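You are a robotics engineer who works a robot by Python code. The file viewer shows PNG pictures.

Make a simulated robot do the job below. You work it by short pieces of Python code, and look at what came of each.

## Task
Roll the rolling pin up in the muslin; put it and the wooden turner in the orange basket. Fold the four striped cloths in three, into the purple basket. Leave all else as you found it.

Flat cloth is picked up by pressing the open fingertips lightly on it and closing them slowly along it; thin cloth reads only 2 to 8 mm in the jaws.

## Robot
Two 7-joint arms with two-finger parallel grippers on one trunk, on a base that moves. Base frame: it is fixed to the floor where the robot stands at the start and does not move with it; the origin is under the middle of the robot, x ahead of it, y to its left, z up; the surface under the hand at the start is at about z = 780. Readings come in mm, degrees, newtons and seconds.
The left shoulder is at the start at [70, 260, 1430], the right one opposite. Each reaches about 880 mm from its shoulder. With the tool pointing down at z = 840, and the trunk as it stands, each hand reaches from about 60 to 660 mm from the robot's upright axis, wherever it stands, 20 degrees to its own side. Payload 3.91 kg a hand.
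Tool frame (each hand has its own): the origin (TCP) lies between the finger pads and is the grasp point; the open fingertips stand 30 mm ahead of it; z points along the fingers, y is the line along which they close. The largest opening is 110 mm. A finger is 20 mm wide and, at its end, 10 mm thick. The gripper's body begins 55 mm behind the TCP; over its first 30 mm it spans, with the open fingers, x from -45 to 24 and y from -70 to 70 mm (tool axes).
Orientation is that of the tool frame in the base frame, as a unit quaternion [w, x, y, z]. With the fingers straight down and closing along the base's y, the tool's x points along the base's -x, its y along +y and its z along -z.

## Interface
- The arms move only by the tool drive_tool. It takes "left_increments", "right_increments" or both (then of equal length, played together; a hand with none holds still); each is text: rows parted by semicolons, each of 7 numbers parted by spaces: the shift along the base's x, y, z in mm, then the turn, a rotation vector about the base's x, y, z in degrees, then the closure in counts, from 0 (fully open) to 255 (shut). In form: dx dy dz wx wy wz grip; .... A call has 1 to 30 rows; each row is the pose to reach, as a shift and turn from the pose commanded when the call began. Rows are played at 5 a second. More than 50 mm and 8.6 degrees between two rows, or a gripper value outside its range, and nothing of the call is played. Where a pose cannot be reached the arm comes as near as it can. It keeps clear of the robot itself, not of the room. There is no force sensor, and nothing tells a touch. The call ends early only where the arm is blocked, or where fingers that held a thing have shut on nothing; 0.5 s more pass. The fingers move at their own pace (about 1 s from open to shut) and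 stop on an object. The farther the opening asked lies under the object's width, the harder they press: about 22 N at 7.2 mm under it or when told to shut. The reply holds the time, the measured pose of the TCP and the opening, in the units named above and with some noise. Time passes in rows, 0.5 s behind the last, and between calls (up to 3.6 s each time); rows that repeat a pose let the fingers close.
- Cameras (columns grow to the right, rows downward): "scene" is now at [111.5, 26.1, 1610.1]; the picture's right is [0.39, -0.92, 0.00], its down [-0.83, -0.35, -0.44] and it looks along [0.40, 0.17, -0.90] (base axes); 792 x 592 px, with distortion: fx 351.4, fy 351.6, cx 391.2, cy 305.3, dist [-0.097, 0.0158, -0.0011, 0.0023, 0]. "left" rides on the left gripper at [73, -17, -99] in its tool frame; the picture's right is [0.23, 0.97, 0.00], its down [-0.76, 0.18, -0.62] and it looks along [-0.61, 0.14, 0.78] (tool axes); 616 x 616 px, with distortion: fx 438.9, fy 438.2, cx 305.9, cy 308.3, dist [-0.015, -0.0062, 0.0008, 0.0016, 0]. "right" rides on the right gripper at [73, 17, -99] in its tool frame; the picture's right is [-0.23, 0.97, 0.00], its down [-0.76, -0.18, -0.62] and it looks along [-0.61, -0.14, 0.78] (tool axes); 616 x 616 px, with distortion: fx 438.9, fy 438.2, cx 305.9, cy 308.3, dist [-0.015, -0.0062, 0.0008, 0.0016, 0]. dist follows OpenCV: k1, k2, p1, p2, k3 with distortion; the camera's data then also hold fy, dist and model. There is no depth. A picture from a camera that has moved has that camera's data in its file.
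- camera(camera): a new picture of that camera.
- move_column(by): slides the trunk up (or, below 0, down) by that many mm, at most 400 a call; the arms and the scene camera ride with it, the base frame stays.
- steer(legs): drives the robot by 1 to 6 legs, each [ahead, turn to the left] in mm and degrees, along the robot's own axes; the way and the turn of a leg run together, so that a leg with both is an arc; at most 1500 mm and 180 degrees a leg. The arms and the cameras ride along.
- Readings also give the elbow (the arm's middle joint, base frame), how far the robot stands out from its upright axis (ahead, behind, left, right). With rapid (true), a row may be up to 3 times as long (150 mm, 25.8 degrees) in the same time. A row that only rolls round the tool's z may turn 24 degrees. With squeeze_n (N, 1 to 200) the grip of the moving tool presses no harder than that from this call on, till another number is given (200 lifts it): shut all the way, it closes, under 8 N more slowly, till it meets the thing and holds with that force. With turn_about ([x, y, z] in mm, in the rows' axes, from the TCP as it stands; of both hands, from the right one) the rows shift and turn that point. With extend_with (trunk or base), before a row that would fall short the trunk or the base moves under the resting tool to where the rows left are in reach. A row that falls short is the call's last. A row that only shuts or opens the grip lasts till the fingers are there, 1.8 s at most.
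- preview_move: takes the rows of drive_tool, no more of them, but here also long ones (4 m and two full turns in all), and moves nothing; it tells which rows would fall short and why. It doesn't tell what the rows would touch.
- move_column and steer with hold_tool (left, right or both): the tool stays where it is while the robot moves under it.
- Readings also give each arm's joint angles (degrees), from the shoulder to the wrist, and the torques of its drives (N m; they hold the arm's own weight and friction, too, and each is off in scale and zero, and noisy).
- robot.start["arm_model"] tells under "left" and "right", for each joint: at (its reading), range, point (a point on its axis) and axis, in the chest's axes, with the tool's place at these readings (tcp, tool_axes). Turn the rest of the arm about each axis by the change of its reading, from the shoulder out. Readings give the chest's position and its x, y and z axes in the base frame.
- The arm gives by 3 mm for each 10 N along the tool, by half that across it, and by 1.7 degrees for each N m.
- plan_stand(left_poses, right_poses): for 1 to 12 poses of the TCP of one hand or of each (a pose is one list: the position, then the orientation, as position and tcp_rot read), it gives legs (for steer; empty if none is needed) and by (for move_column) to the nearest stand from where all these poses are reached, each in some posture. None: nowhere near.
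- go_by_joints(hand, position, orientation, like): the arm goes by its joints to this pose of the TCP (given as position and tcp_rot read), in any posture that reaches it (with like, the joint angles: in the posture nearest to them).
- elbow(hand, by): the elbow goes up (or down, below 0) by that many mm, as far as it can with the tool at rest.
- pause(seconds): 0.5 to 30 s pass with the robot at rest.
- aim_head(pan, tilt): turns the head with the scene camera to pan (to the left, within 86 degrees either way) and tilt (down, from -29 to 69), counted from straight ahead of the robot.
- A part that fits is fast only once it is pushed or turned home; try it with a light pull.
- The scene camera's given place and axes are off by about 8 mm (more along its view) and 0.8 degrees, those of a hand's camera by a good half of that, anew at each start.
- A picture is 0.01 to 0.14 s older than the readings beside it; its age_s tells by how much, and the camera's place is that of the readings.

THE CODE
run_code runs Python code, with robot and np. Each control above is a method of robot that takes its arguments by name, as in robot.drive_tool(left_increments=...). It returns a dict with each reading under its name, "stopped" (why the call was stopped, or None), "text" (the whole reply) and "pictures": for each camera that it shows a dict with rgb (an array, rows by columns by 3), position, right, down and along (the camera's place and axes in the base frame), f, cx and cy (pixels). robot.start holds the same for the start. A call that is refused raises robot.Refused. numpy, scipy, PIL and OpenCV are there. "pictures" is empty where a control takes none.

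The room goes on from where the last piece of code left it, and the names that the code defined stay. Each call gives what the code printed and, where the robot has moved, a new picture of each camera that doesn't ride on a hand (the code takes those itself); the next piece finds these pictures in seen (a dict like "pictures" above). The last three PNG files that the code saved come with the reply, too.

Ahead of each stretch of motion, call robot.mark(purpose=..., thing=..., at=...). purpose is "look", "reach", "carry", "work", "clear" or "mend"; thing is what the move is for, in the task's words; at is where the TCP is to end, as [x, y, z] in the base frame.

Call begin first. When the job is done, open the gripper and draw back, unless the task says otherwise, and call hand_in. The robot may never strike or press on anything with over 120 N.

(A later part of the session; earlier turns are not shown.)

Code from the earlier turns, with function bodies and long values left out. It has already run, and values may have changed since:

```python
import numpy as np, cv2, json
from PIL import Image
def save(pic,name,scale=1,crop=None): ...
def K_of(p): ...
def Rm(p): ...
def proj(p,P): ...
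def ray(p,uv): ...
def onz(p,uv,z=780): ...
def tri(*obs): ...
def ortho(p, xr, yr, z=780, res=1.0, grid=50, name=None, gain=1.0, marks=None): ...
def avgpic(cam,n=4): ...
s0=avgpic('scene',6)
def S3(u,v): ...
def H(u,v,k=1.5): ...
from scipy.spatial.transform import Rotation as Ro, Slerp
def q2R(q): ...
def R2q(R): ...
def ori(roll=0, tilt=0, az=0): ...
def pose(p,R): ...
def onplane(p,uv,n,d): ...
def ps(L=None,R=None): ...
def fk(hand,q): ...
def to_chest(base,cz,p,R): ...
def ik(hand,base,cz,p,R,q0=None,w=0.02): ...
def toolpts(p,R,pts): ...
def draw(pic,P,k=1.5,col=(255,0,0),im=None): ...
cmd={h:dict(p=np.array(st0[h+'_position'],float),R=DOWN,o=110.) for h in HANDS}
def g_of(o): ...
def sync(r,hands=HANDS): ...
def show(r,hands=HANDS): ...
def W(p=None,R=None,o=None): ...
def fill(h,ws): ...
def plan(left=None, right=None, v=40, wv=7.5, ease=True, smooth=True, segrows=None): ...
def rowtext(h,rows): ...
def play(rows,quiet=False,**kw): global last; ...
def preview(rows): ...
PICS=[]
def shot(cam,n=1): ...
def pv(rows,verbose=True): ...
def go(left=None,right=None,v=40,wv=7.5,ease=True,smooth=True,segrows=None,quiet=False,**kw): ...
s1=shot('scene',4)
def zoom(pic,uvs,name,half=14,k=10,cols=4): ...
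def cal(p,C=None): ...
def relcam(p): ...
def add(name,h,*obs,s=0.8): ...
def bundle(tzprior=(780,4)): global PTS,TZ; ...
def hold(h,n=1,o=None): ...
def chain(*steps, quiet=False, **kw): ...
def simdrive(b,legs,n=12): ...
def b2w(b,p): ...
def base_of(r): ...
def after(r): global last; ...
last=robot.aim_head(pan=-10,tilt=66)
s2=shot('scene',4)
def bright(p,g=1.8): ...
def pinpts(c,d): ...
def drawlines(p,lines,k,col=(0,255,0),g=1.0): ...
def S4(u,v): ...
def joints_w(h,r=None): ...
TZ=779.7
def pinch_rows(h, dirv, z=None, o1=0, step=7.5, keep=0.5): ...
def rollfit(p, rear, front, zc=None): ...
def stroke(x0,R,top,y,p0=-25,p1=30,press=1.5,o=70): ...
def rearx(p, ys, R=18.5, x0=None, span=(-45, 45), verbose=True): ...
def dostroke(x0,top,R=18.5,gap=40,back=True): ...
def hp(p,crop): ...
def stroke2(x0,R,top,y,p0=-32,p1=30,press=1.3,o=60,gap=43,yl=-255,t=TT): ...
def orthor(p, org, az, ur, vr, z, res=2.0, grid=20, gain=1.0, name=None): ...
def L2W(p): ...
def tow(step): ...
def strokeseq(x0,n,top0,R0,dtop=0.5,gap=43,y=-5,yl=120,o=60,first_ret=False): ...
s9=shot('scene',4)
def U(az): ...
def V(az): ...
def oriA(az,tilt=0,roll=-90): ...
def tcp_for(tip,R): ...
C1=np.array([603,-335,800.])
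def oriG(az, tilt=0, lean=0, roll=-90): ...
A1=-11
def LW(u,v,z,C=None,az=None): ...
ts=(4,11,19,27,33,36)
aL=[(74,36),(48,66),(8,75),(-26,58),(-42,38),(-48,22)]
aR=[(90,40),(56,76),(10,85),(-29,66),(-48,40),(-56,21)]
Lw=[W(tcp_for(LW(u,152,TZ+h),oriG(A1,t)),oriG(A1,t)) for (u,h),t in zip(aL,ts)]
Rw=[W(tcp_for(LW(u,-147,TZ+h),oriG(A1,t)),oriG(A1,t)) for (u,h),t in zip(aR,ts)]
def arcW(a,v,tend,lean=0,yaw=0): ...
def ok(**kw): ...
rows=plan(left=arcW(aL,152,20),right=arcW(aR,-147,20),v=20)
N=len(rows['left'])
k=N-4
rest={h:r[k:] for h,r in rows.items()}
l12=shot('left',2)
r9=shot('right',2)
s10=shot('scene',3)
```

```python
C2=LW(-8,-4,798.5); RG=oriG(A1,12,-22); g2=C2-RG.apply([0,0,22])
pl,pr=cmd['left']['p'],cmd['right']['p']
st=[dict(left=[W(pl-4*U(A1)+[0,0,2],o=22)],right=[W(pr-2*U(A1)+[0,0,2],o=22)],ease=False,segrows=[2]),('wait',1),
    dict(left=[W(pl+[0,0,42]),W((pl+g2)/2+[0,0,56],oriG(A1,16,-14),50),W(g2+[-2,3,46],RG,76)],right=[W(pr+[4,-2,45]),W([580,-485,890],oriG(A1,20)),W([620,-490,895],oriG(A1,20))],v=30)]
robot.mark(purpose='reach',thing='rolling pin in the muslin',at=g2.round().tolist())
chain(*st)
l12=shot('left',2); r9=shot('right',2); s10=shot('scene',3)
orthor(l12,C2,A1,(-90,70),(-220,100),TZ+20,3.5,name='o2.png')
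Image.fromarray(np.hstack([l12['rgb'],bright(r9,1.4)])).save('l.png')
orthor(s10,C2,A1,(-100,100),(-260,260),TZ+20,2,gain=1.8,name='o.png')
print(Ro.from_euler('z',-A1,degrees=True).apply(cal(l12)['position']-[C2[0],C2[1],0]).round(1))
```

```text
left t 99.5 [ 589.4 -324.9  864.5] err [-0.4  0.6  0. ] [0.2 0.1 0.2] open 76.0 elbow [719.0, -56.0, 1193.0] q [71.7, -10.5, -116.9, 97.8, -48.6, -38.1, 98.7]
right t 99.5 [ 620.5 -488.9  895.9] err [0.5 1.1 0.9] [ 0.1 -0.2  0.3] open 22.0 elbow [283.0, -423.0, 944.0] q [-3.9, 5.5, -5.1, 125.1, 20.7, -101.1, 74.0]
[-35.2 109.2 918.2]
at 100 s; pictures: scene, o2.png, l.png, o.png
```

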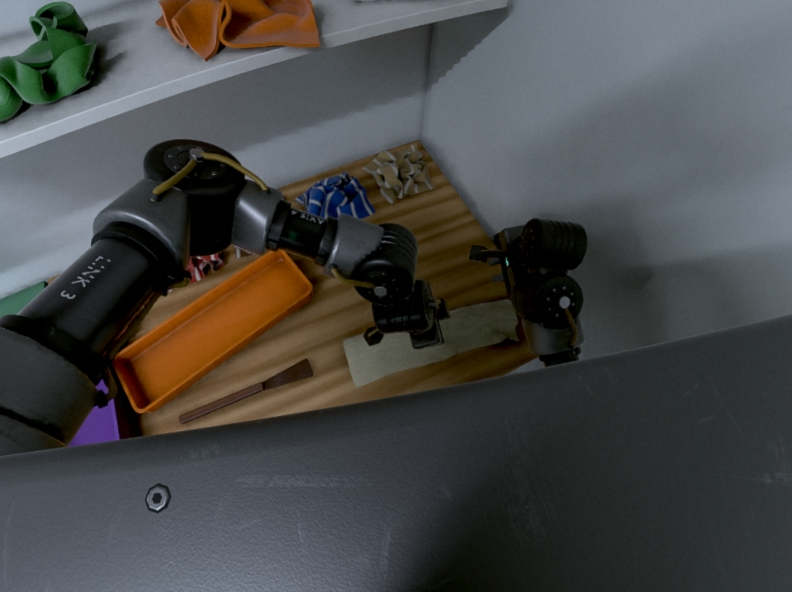

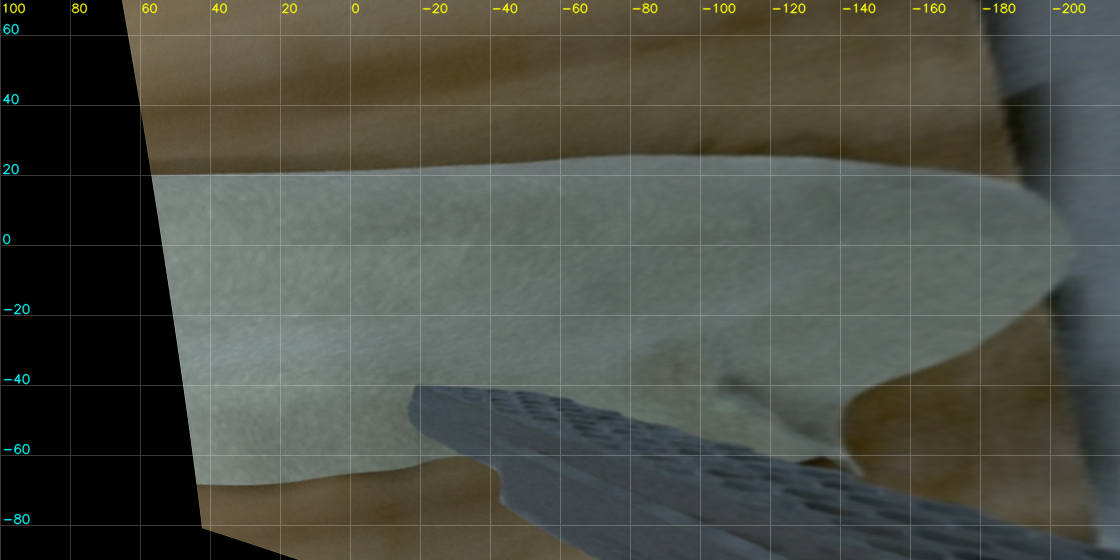

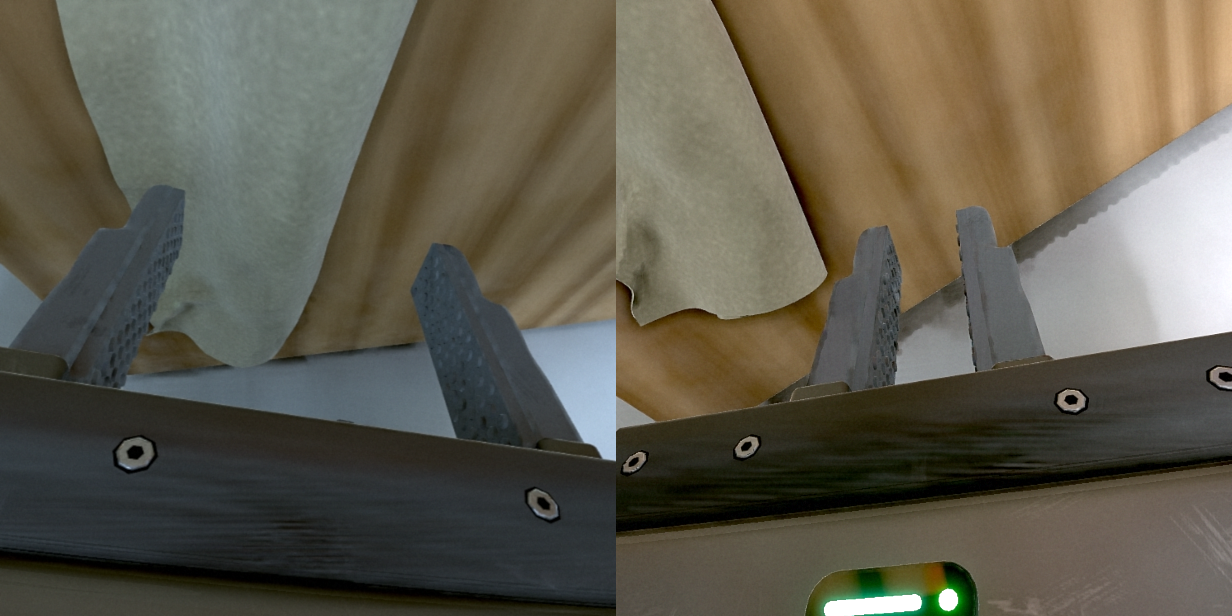

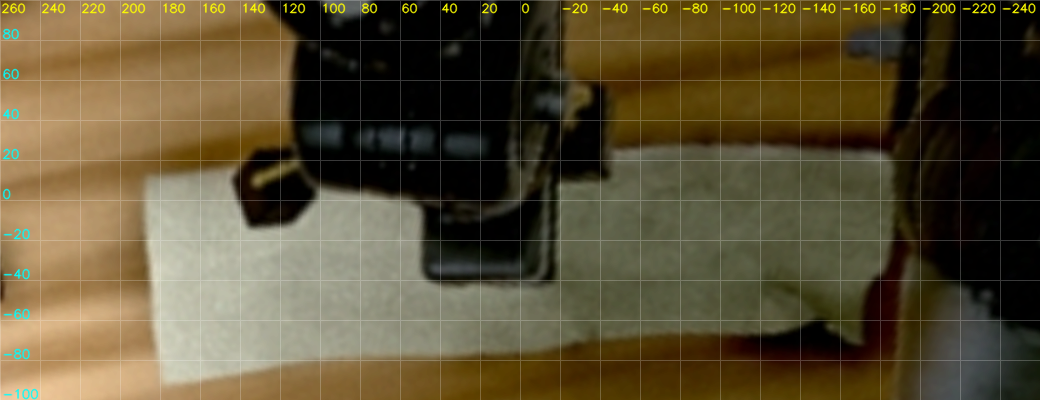

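```python
A2=-9; C3=C2-1*U(A1); RG=oriG(A2,7,-22); g3=C3-RG.apply([0,0,22])
robot.mark(purpose='reach',thing='rolling pin in the muslin',at=g3.round().tolist())
chain(dict(left=[W(g3+[0,0,24],RG,60),W(g3,RG,58)],v=20),('grip',{'left':0}),('wait',1))
assert 35<last['left_opening']<48
la=shot('left')
robot.mark(purpose='carry',thing='rolling pin in the muslin',at=[755,90,825])
go(left=[W(g3+[5,12,45])],v=18)
lb=shot('left'); r9=shot('right',2); s10=shot('scene',3)
Image.fromarray(np.hstack([la['rgb'],lb['rgb']])).save('l.png')
orthor(s10,C3+[5,12,0],A2,(-100,100),(-260,260),843.5,2,gain=1.8,name='o.png')
save(bright(r9,1.4),'r.png')
```

```text
left t 101.7 [ 591.7 -327.9  819.5] err [-0.5  0.8  0.8] [0.  0.2 0.1] open 36.9 elbow [710.0, -48.0, 1164.0] q [67.2, -9.6, -119.2, 89.4, -41.3, -32.3, 92.3]
left t 102.9 [ 597.  -316.2  864. ] err [-0.2  0.5  0.3] [0.1 0.1 0.2] open 36.5 elbow [728.0, -41.0, 1195.0] q [72.3, -7.8, -115.9, 97.7, -47.4, -32.7, 99.1]
at 104 s; pictures: scene, l.png, o.png, r.png
```

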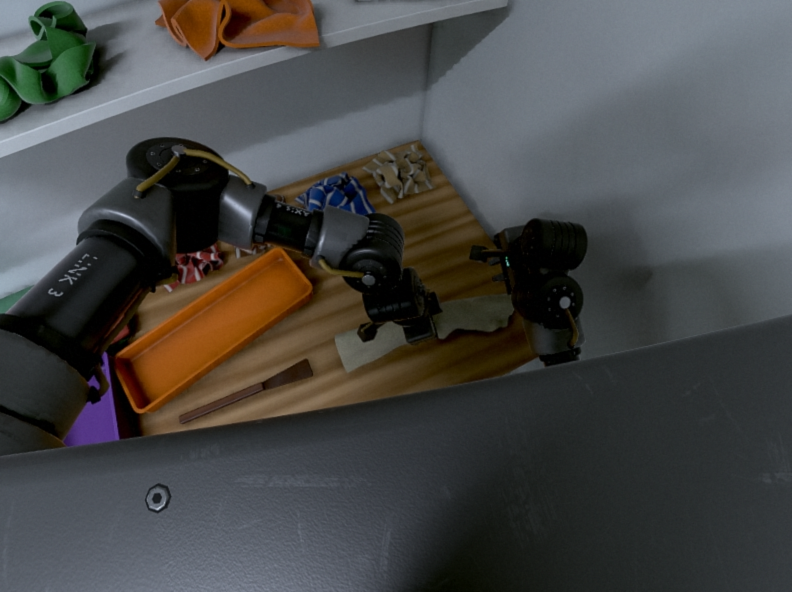

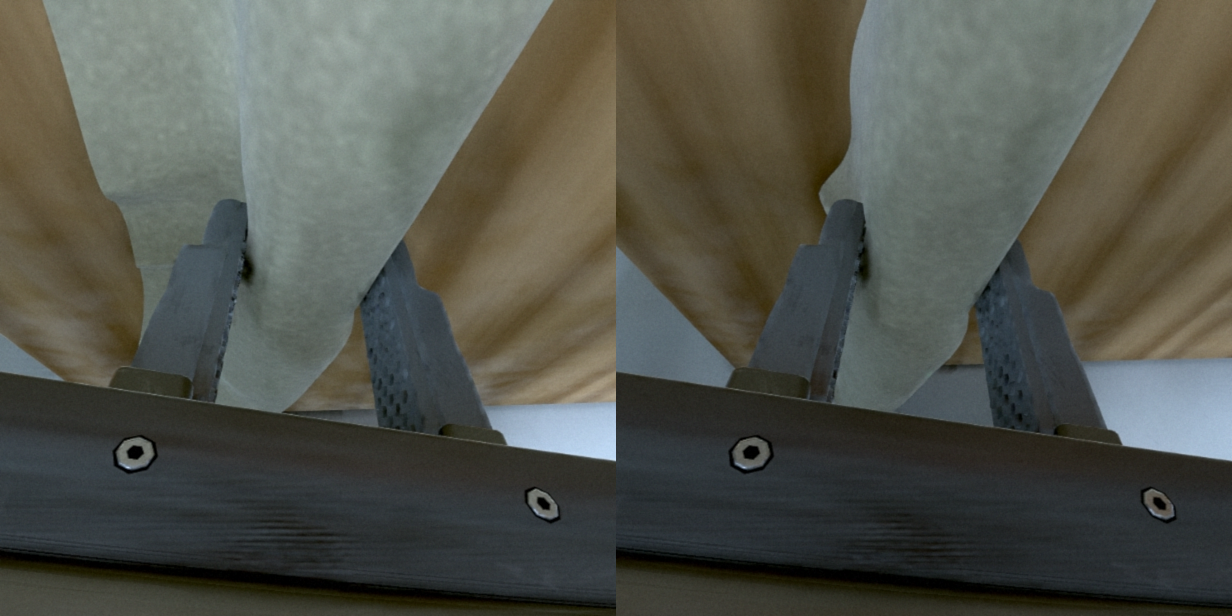

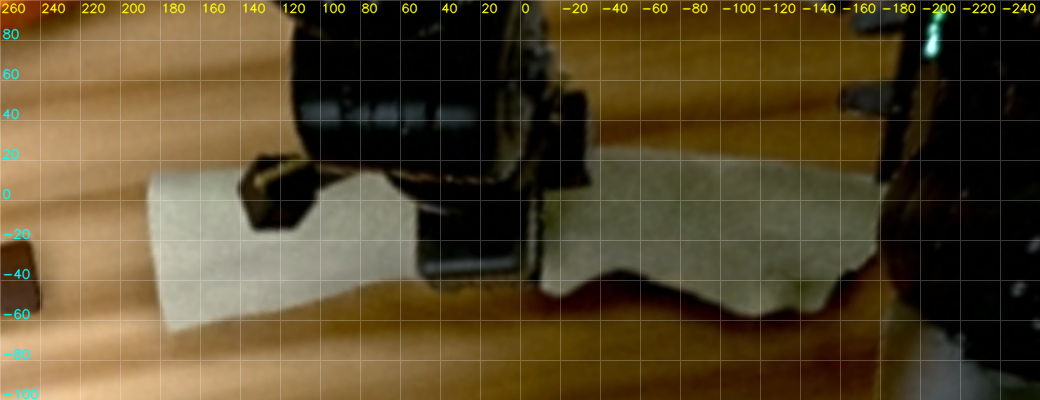

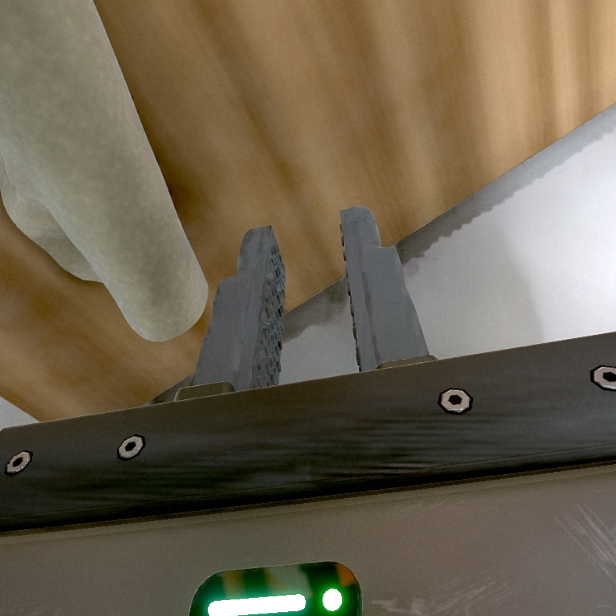

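```python
CB=np.array([775,90,0.]); AB=16.5
a=orthor(s9,CB,AB,(-200,120),(-260,260),814,2.2,gain=1.5); b_=orthor(s10,CB,AB,(-200,120),(-260,260),814,2.2,gain=1.5)
s9b=[p for p in PICS if p['cam']=='scene'][-8]
Image.fromarray(b_).save('o.png')
sx=[p for p in PICS if p['cam']=='scene']
for i,p in enumerate(sx): print(i,p['position'].round(0),end='; ')
orthor(sx[-7],CB,AB,(-200,120),(-260,260),814,2.2,gain=1.5,name='o2.png')
orthor(s1,(709,67),3.7,(-120,120),(-260,260),814,2.2,gain=1.5,name='o3.png')
```

```text
0 [ 112.   26. 1610.]; 1 [ 112.   26. 1610.]; 2 [  96.  -61. 1608.]; 3 [ 320. -132. 1608.]; 4 [ 319. -132. 1608.]; 5 [ 320. -132. 1608.]; 6 [ 333. -162. 1607.]; 7 [ 333. -162. 1608.]; 8 [ 333. -162. 1608.]; 9 [ 332. -162. 1608.]; 10 [ 333. -162. 1609.]; 11 [ 386. -157. 1499.]; 12 [ 386. -157. 1498.]; 13 [ 386. -157. 1498.]; 14 [ 386. -157. 1498.]; 15 [ 385. -158. 1499.]; 16 [ 386. -157. 1499.]; 17 [ 386. -157. 1499.]; 18 [ 386. -156. 1499.]; 19 [ 385. -157. 1500.]; 20 [ 386. -157. 1499.];
at 104 s; pictures: o.png, o2.png, o3.png
```

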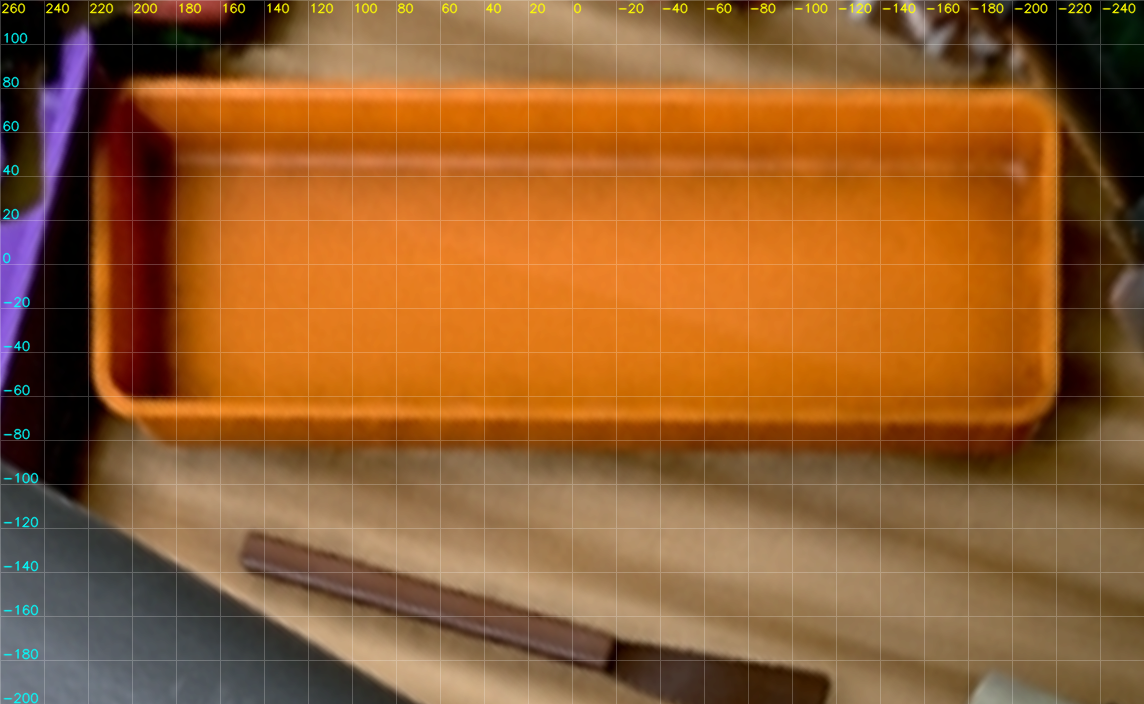

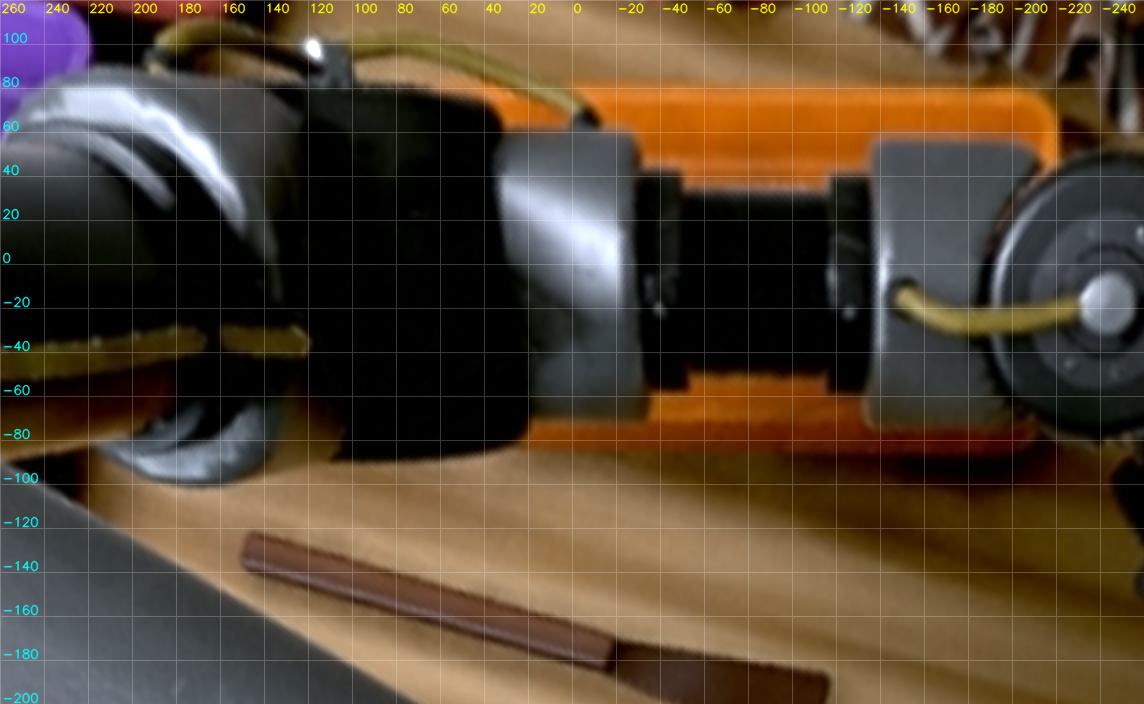

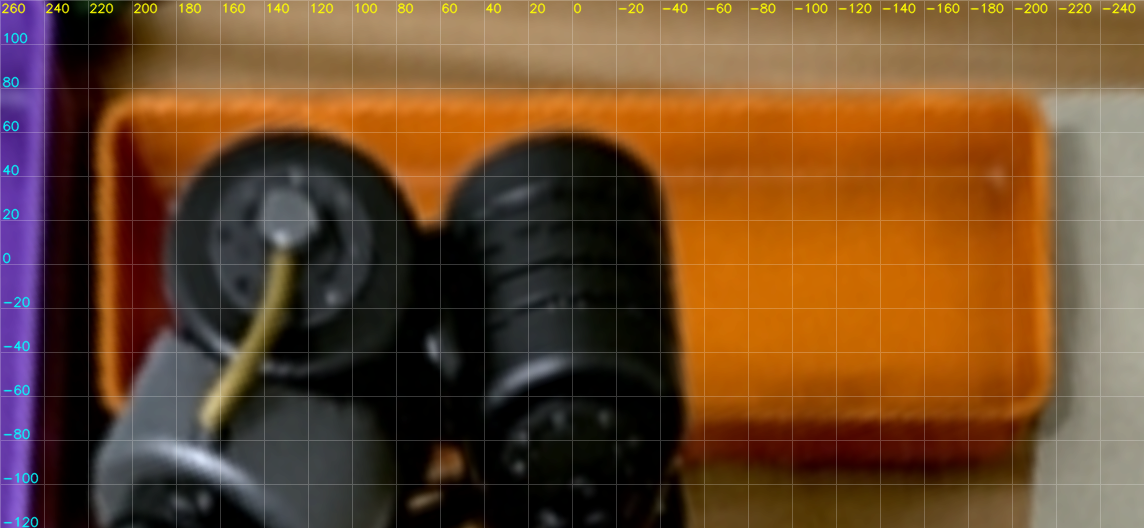

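```python
def edge3d(pa,ua,pb,ub,ys):
    pl=[]
    for p,u in ((pa,ua),(pb,ub)):
        c=cal(p); d=ray(c,u); n=np.cross(d[0],d[1]); pl.append((n,n@c['position']))
    return [np.linalg.solve(np.array([pl[0][0],pl[1][0],[0,1,0]]),[pl[0][1],pl[1][1],y]).round(0) for y in ys]
print('shelf lower front edge',edge3d(s0,[(341,27),(790,140)],s10,[(0,156),(507,7)],[-500,0,300]))
CB=np.array([780,90.5,0.]); AB=16.
def rollpose(c,az,tilt): 
    R=oriG(az,tilt,-22); return W(np.array(c,float)-R.apply([0,0,22]),R)
robot.mark(purpose='carry',thing='rolling pin in the muslin',at=[757,92,823])
go(left=[rollpose([615,-270,875],-5,7),rollpose([655,-140,885],4,7)],v=30)
after(robot.elbow(hand='left',by=-230)); cmd['left']['o']=0; cmd['right']['o']=22
```

```text
shelf lower front edge [array([ 962., -500., 1181.]), array([1014.,    0., 1151.]), array([1045.,  300., 1133.])]
left t 105.5 [ 652.  -130.6  905.3] err [0.1 1.4 0.1] [-0.1 -0.  -0.1] open 36.5 elbow [775.0, 139.0, 1230.0] q [77.8, 20.6, -118.1, 125.9, -47.9, -43.3, 106.3]
None base [ 278.4 -119.9  -13.4] 1321.2 [279.8, -118.2, -13.4] out [450.0, 280.0, 460.0, 350.0]
left t 107.0 [ 652.4 -131.4  905.6] err [0. 0. 0.] [0. 0. 0.] open 36.5 elbow [711.0, 178.0, 1102.0] q [51.1, 24.6, -78.8, 124.8, -83.0, -46.6, 102.7]
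right t 107.0 [ 620.5 -489.1  895.8] err [0. 0. 0.] [0. 0. 0.] open 22.0 elbow [283.0, -423.0, 943.0] q [-3.9, 5.5, -5.1, 125.2, 20.7, -101.2, 74.0]
at 107 s; pictures: scene
```

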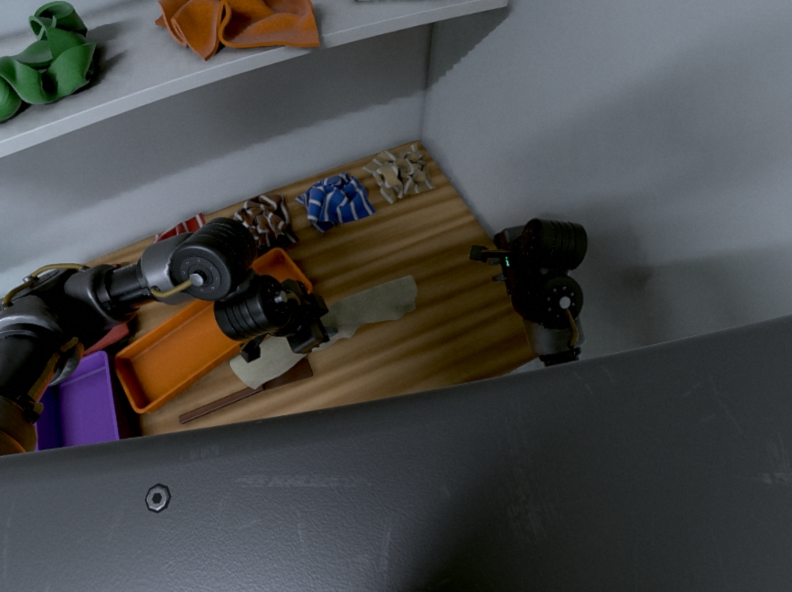

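```python
print('shelf lower front edge',edge3d(s0,[(341,27),(790,140)],s2,[(0,207),(491,52)],[-500,0,300]))
print('shelf lower front edge',edge3d(s2,[(0,207),(491,52)],s10,[(0,156),(507,7)],[-500,0,300]))
def track(h,rows,B=None,cz=None,q=None,every=2):
    b,c=base_of(last); B=B or b; cz=cz or c; q=np.array(last[h+'_joint angles'] if q is None else q,float); out=[]
    for i,r in enumerate(rows):
        q,e,el,wr=ik(h,B,cz,r['p'],r['R'],q)
        if i%every==0 or i==len(rows)-1: print(i,r['p'].round(0),q,e,el)
def BL(u,v,z): return LW(u,v,z,CB,AB)
Lw=[rollpose(BL(10,-90,890),12,4),rollpose(BL(40,0,878),AB,0)]
Lw2=[rollpose(BL(38,0,843),AB,0),rollpose(BL(5,0,833),AB,0),rollpose(BL(-19,0,817),AB,0),rollpose(BL(-26,0,802.5),AB,0)]
rows=chain(dict(left=Lw,v=30),dict(left=Lw2,v=15),dry=True)
track('left',rows['left'])
```

```text
shelf lower front edge [array([ 916., -500., 1204.]), array([ 901.,    0., 1208.]), array([ 892.,  300., 1210.])]
shelf lower front edge [array([ 901., -500., 1214.]), array([ 866.,    0., 1231.]), array([ 845.,  300., 1242.])]
21 rows: every row is in reach
0 [ 667. -126.  906.] [ 51.  27. -78. 123. -81. -45.  99.] 0.0 [ 711.  191. 1107.]
2 [728. -94. 909.] [ 51.  34. -72. 117. -74. -37.  85.] 0.0 [ 707.  238. 1123.]
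4 [776. -55. 910.] [ 52.  40. -69. 111. -70. -31.  76.] 0.0 [ 701.  274. 1140.]
6 [805. -11. 910.] [ 52.  46. -67. 108. -68. -25.  70.] 0.0 [ 690.  306. 1154.]
8 [813.  38. 909.] [ 50.  52. -65. 107. -65. -20.  66.] 0.0 [ 671.  341. 1167.]
10 [816.  96. 900.] [ 47.  58. -64. 104. -62. -14.  61.] 0.0 [ 646.  376. 1181.]
12 [816. 109. 890.] [ 46.  59. -64. 102. -60. -13.  59.] 0.0 [ 640.  381. 1180.]
14 [814. 109. 863.] [ 43.  58. -65.  99. -57. -13.  55.] 0.0 [ 637.  376. 1167.]
16 [787. 101. 855.] [ 40.  59. -65. 103. -55. -17.  57.] 0.0 [ 627.  381. 1161.]
18 [762.  94. 840.] [ 37.  59. -65. 106. -52. -20.  57.] 0.0 [ 617.  384. 1151.]
20 [753.  91. 823.] [ 34.  58. -66. 105. -49. -21.  55.] 0.0 [ 612.  381. 1142.]
at 108 s; pictures: scene
```

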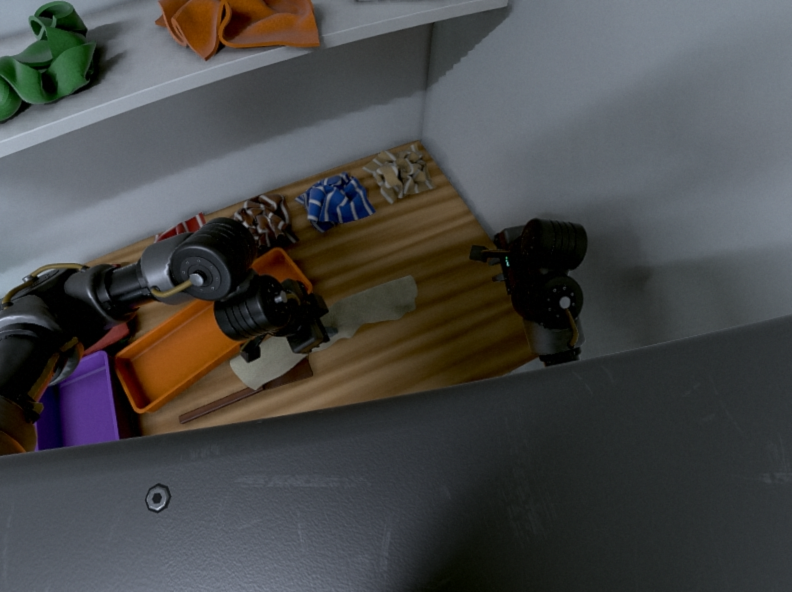

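```python
Lw=[rollpose(BL(8,-92,890),12,4),rollpose(BL(38,-4,868),AB,0)]
robot.mark(purpose='carry',thing='rolling pin in the muslin',at=[754,87,823])
go(left=Lw,v=30)
s11=shot('scene',3); l13=shot('left',2)
a=orthor(s11,CB,AB,(-120,140),(-260,260),868,2,gain=1.5)
Image.fromarray(a).save('o.png'); save(l13,'l.png')
```

```text
left t 110.4 [814.7 105.3 887.9] err [-0.7  0.2 -0.5] [ 0.3 -0.  -0.3] open 36.4 elbow [651.9, 380.0, 1199.0] q [53.5, 60.1, -76.3, 102.8, -54.9, -11.5, 61.2]
at 111 s; pictures: scene, o.png, l.png
```

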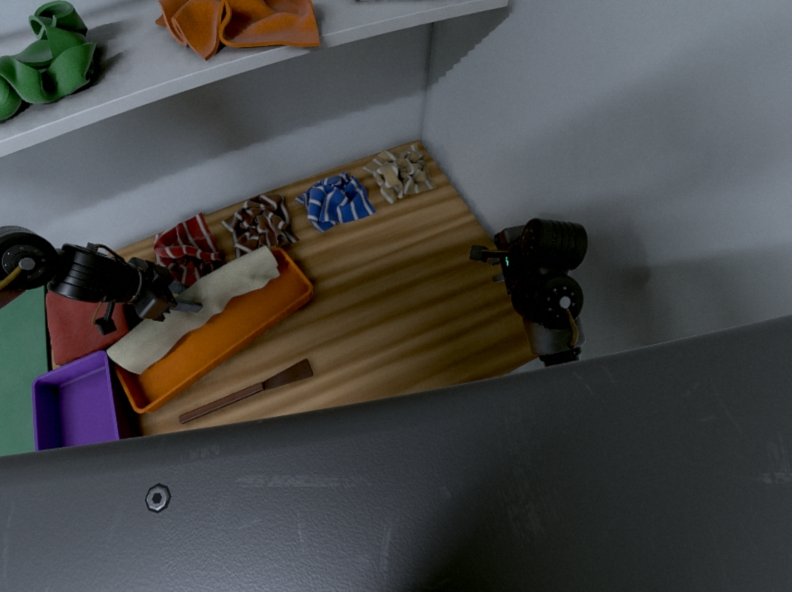

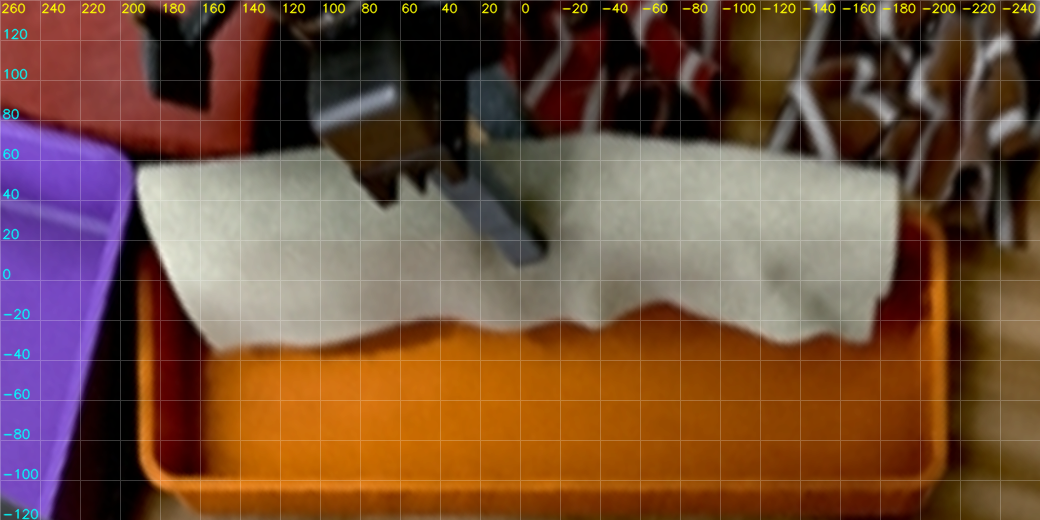

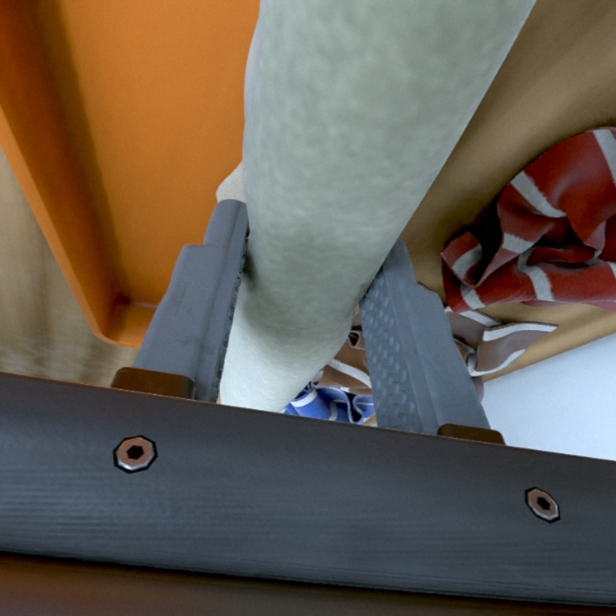

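```python
Lw2=[rollpose(BL(32,-4,848),AB,0),rollpose(BL(3,-4,835),AB,0),rollpose(BL(-19,-4,818),AB,0),rollpose(BL(-26,-4,802.5),AB,0)]
go(left=Lw2,v=14)
s11=shot('scene',3); l13=shot('left',2)
a=orthor(s11,CB,AB,(-120,120),(-260,260),802,2.4,gain=1.5)
Image.fromarray(a).save('o.png'); save(l13,'l.png')
```

```text
left t 112.6 [753.9  87.3 825.2] err [ 0.1 -0.1  2.3] [-0.1 -0.1 -0.1] open 36.4 elbow [630.0, 380.0, 1161.0] q [42.7, 58.6, -78.4, 106.0, -44.2, -19.7, 58.3]
at 113 s; pictures: scene, o.png, l.png
```

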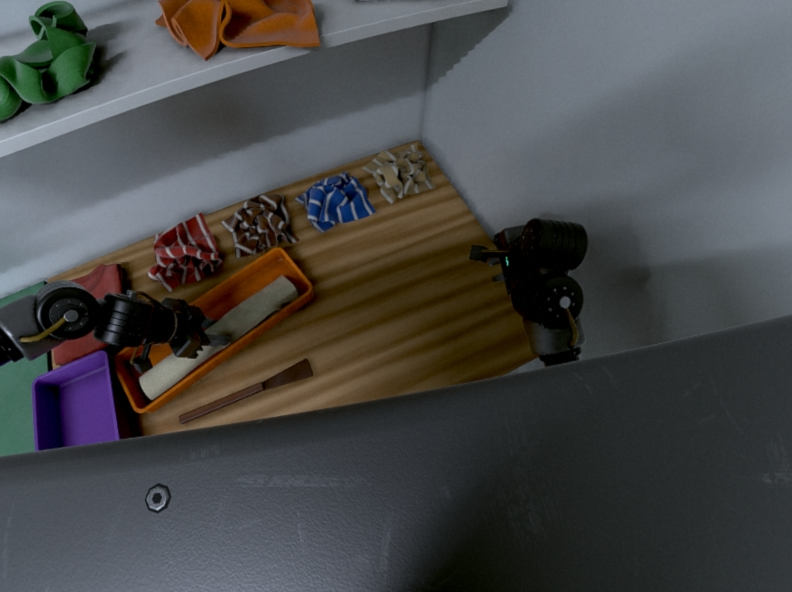

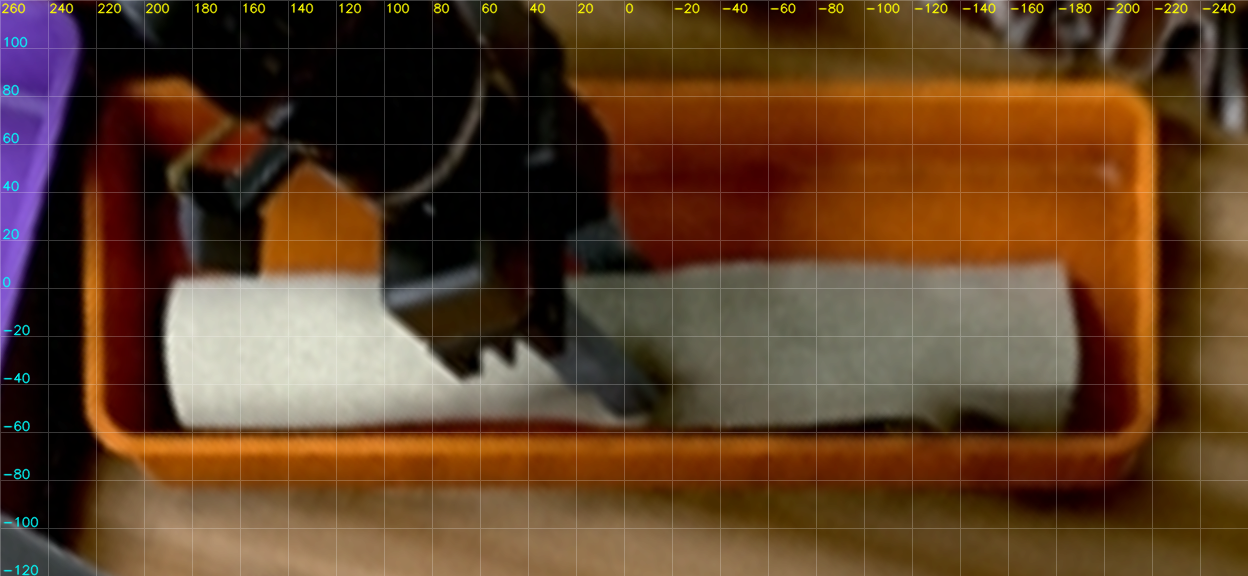

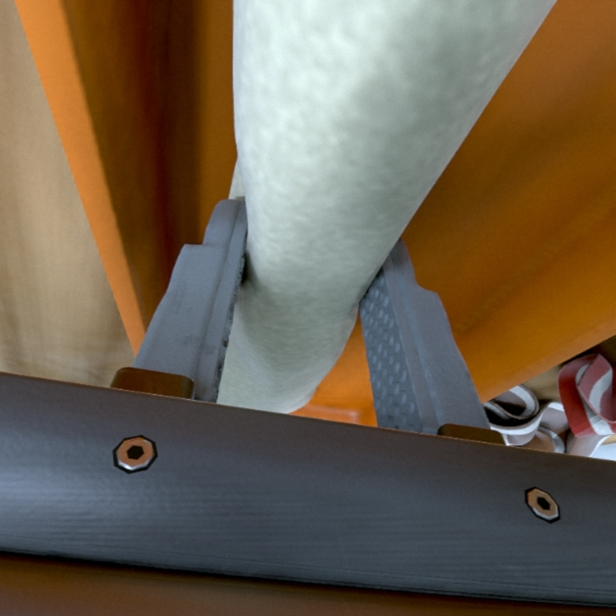

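```python
ortho(cal(s11),(560,700),(-100,240),790,3.5,name='o.png',gain=1.4,grid=20)
p=cmd['left']['p']
T0=np.array([621,88,0.])
for ln_ in (0,-8,-15):
    RT=oriG(0,0,ln_)
    st=[dict(left=[W(p+2*U(AB)+[0,0,2],o=47)],ease=False,segrows=[1]),('wait',1),dict(left=[W(p+2*U(AB)+[0,0,50]),W([690,92,888],oriG(8,0,(ln_-22)/2)),W([621,88,850],RT,42)],v=30)]
    print(ln_); rows=chain(*st,dict(left=[W([621,88,812])]),dry=True)
```

```text
0
12 rows: every row is in reach
-8
12 rows: every row is in reach
-15
12 rows: every row is in reach
at 113 s; pictures: scene, o.png
```

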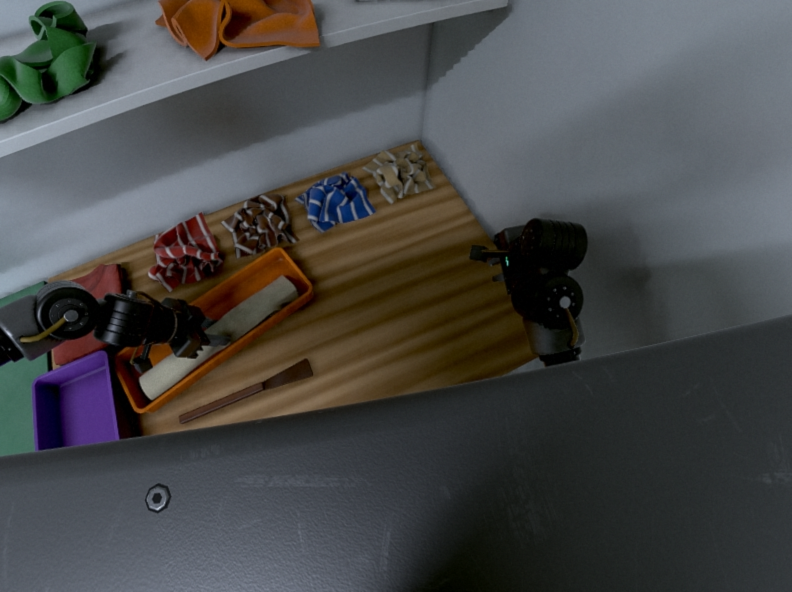

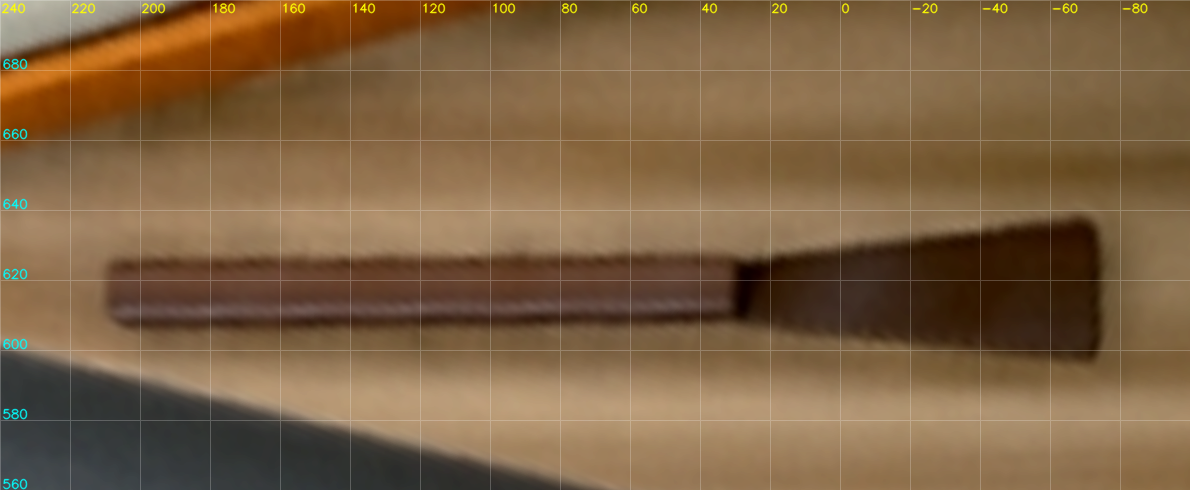

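```python
RT=oriG(0.4)
robot.mark(purpose='clear',thing='rolling pin in the muslin',at=[756,88,875])
chain(dict(left=[W(p+2*U(AB)+[0,0,2],o=47)],ease=False,segrows=[1]),('wait',1),dict(left=[W(p+2*U(AB)+[0,0,50])],v=25,ease=False),quiet=True)
robot.mark(purpose='reach',thing='wooden turner',at=[618,88,812])
go(left=[W([690,90,886],oriG(8,0,-11)),W([618,88,848],RT,42)],v=30)
s11=shot('scene',3); l13=shot('left',2)
orthor(s11,CB,AB,(-120,120),(-260,260),802,2.4,gain=1.5,name='o.png')
ortho(cal(l13),(560,700),(-100,160),789,3.5,name='o2.png',grid=20)
```

```text
left t 115.5 [617.1  88.1 848. ] err [-0.9  0.1  0. ] [ 0.  -0.2 -0.1] open 41.3 elbow [701.0, 304.0, 1172.0] q [60.0, 45.8, -106.2, 129.2, -72.4, -40.0, 94.0]
at 116 s; pictures: scene, o.png, o2.png
```

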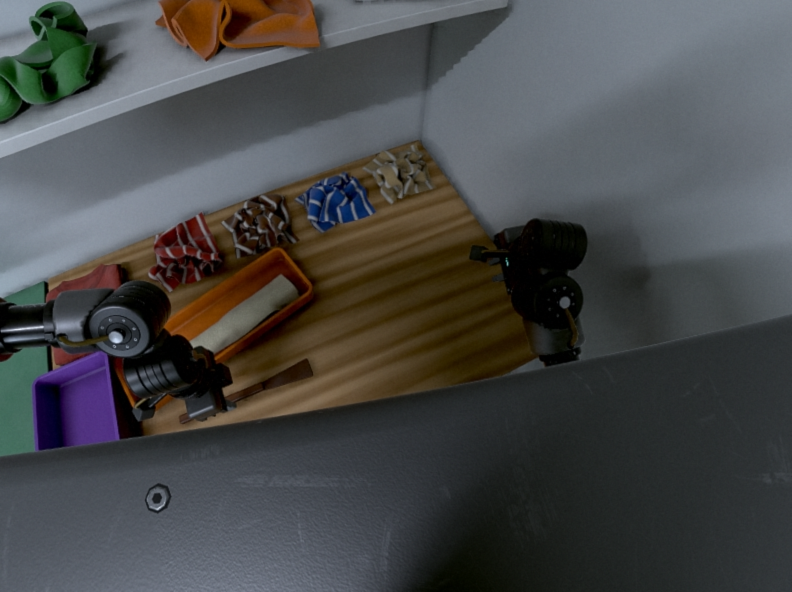

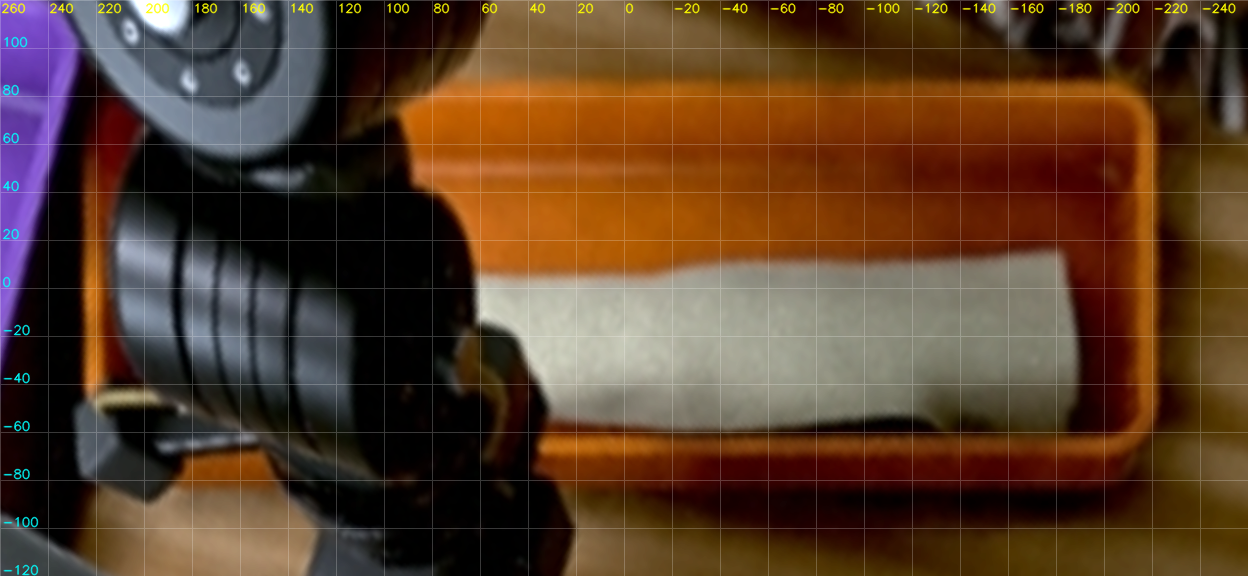

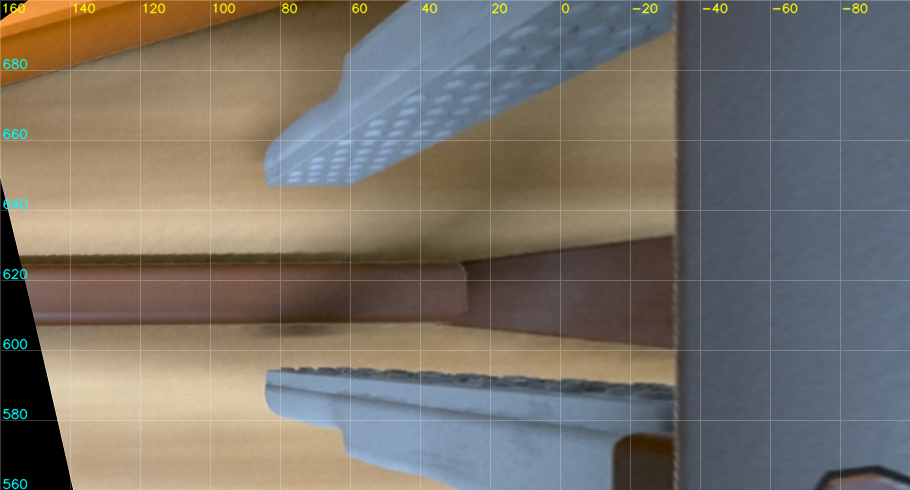

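```python
robot.mark(purpose='reach',thing='wooden turner',at=[617,88,811.5])
chain(dict(left=[W([617,88,811.5],RT,36)],v=25),('grip',{'left':0}),('wait',1))
assert 12<last['left_opening']<22
la=shot('left')
robot.mark(purpose='carry',thing='wooden turner',at=BL(35,20,818).round().tolist())
go(left=[W([622,90,845]),W([650,95,875],oriG(4))],v=25)
lb=shot('left')
Image.fromarray(np.hstack([la['rgb'],lb['rgb']])).save('l.png')
rows=plan(left=[W(BL(0,20,880),oriG(14)),W(BL(35,20,850),oriG(AB)),W(BL(35,20,818))],v=28); pv(rows); track('left',rows['left'])
```

```text
left t 117.4 [616.8  88.5 811.4] err [-0.2  0.5 -0.1] [ 0.2  0.1 -0.1] open 17.0 elbow [687.0, 308.0, 1150.0] q [54.8, 45.8, -105.3, 122.4, -66.1, -42.0, 84.6]
left t 118.8 [649.7  95.3 875.1] err [-0.3  0.3  0.1] [ 0.2  0.3 -0.3] open 17.0 elbow [712.0, 313.0, 1209.0] q [67.9, 47.9, -107.9, 129.1, -71.6, -32.5, 95.3]
9 rows: every row is in reach
0 [663.  96. 876.] [  69.   49. -107.  127.  -71.  -31.   94.] 0.0 [ 712.  316. 1214.]
2 [718. 101. 879.] [  71.   50. -105.  118.  -69.  -24.   88.] 0.0 [ 713.  321. 1228.]
4 [766. 108. 880.] [  73.   50. -103.  109.  -68.  -19.   84.] 0.0 [ 716.  319. 1235.]
6 [808. 119. 854.] [  71.   48. -103.   97.  -64.  -16.   76.] 0.0 [ 720.  309. 1225.]
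8 [808. 119. 818.] [  67.   46. -104.   91.  -59.  -16.   72.] 0.0 [ 718.  300. 1204.]
at 119 s; pictures: scene, l.png
```

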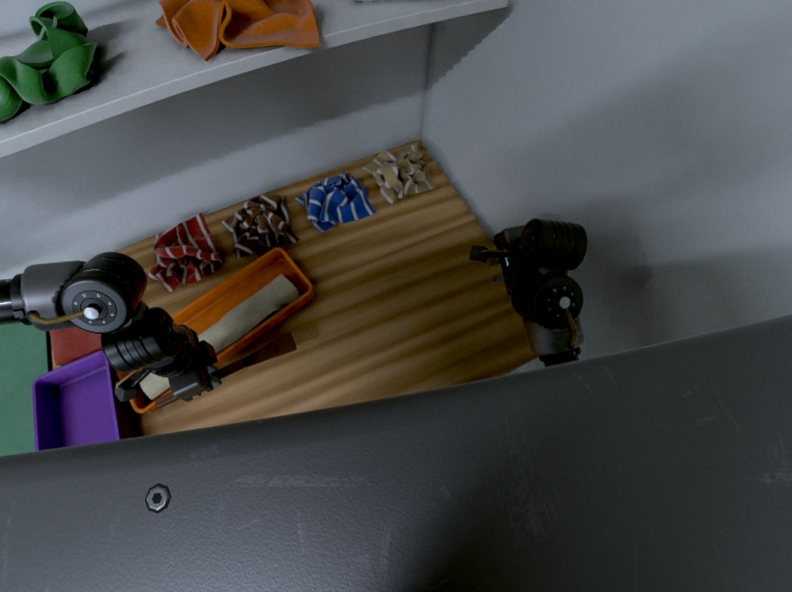

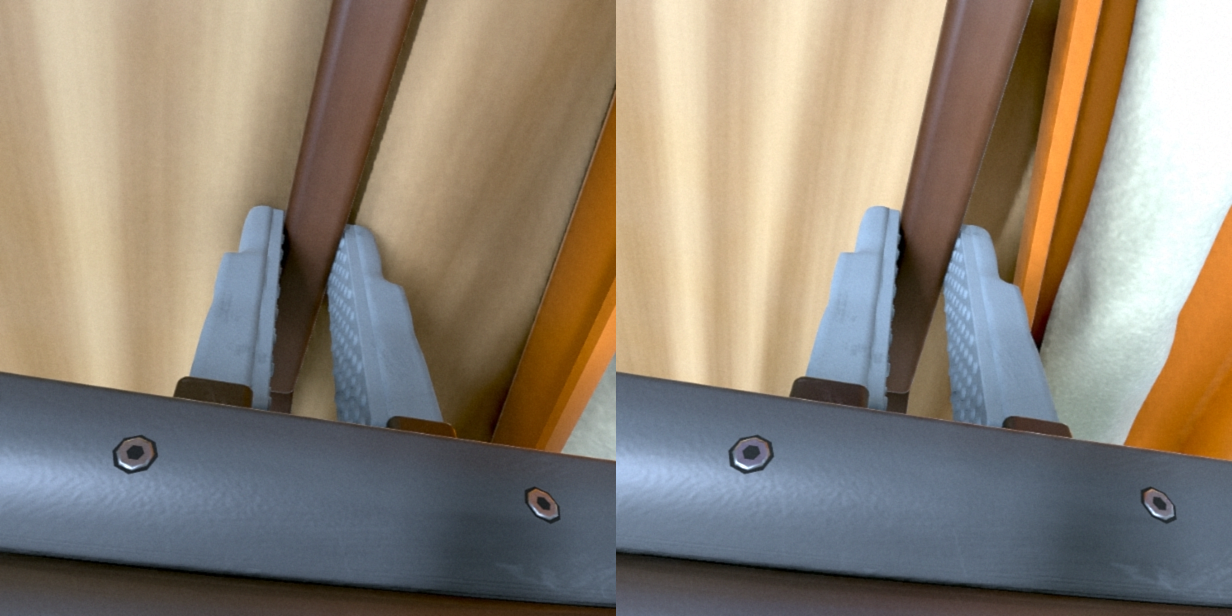

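```python
play(rows)
p=cmd['left']['p']
robot.mark(purpose='clear',thing='wooden turner',at=(p+[0,0,40]).round().tolist())
chain(('grip',{'left':25}),dict(left=[W(p+[0,0,40],o=25),W(BL(69,-15,862),o=26)],v=25))
l13=shot('left',2); s11=shot('scene',3)
orthor(l13,CB,AB,(-90,130),(-240,80),813,3.5,name='o2.png')
orthor(s11,CB,AB,(-120,120),(-260,260),795,2.4,gain=1.5,name='o.png')
print(Ro.from_euler('z',-AB,degrees=True).apply(cal(l13)['position']-CB).round(1))
```

```text
left t 121.0 [808.4 119.8 817.5] err [ 0.3  0.4 -0.5] [ 0.   0.3 -0.3] open 17.0 elbow [718.0, 300.0, 1203.0] q [67.2, 45.8, -103.8, 91.1, -59.9, -16.1, 72.1]
left t 123.0 [850.3  95.5 861.7] err [-0.2  0.4 -0.3] [ 0.   0.3 -0.3] open 25.0 elbow [740.0, 274.0, 1228.0] q [73.4, 41.9, -102.6, 86.9, -65.8, -10.8, 73.2]
[ 53.7  54.6 952.2]
at 123 s; pictures: scene, o2.png, o.png
```

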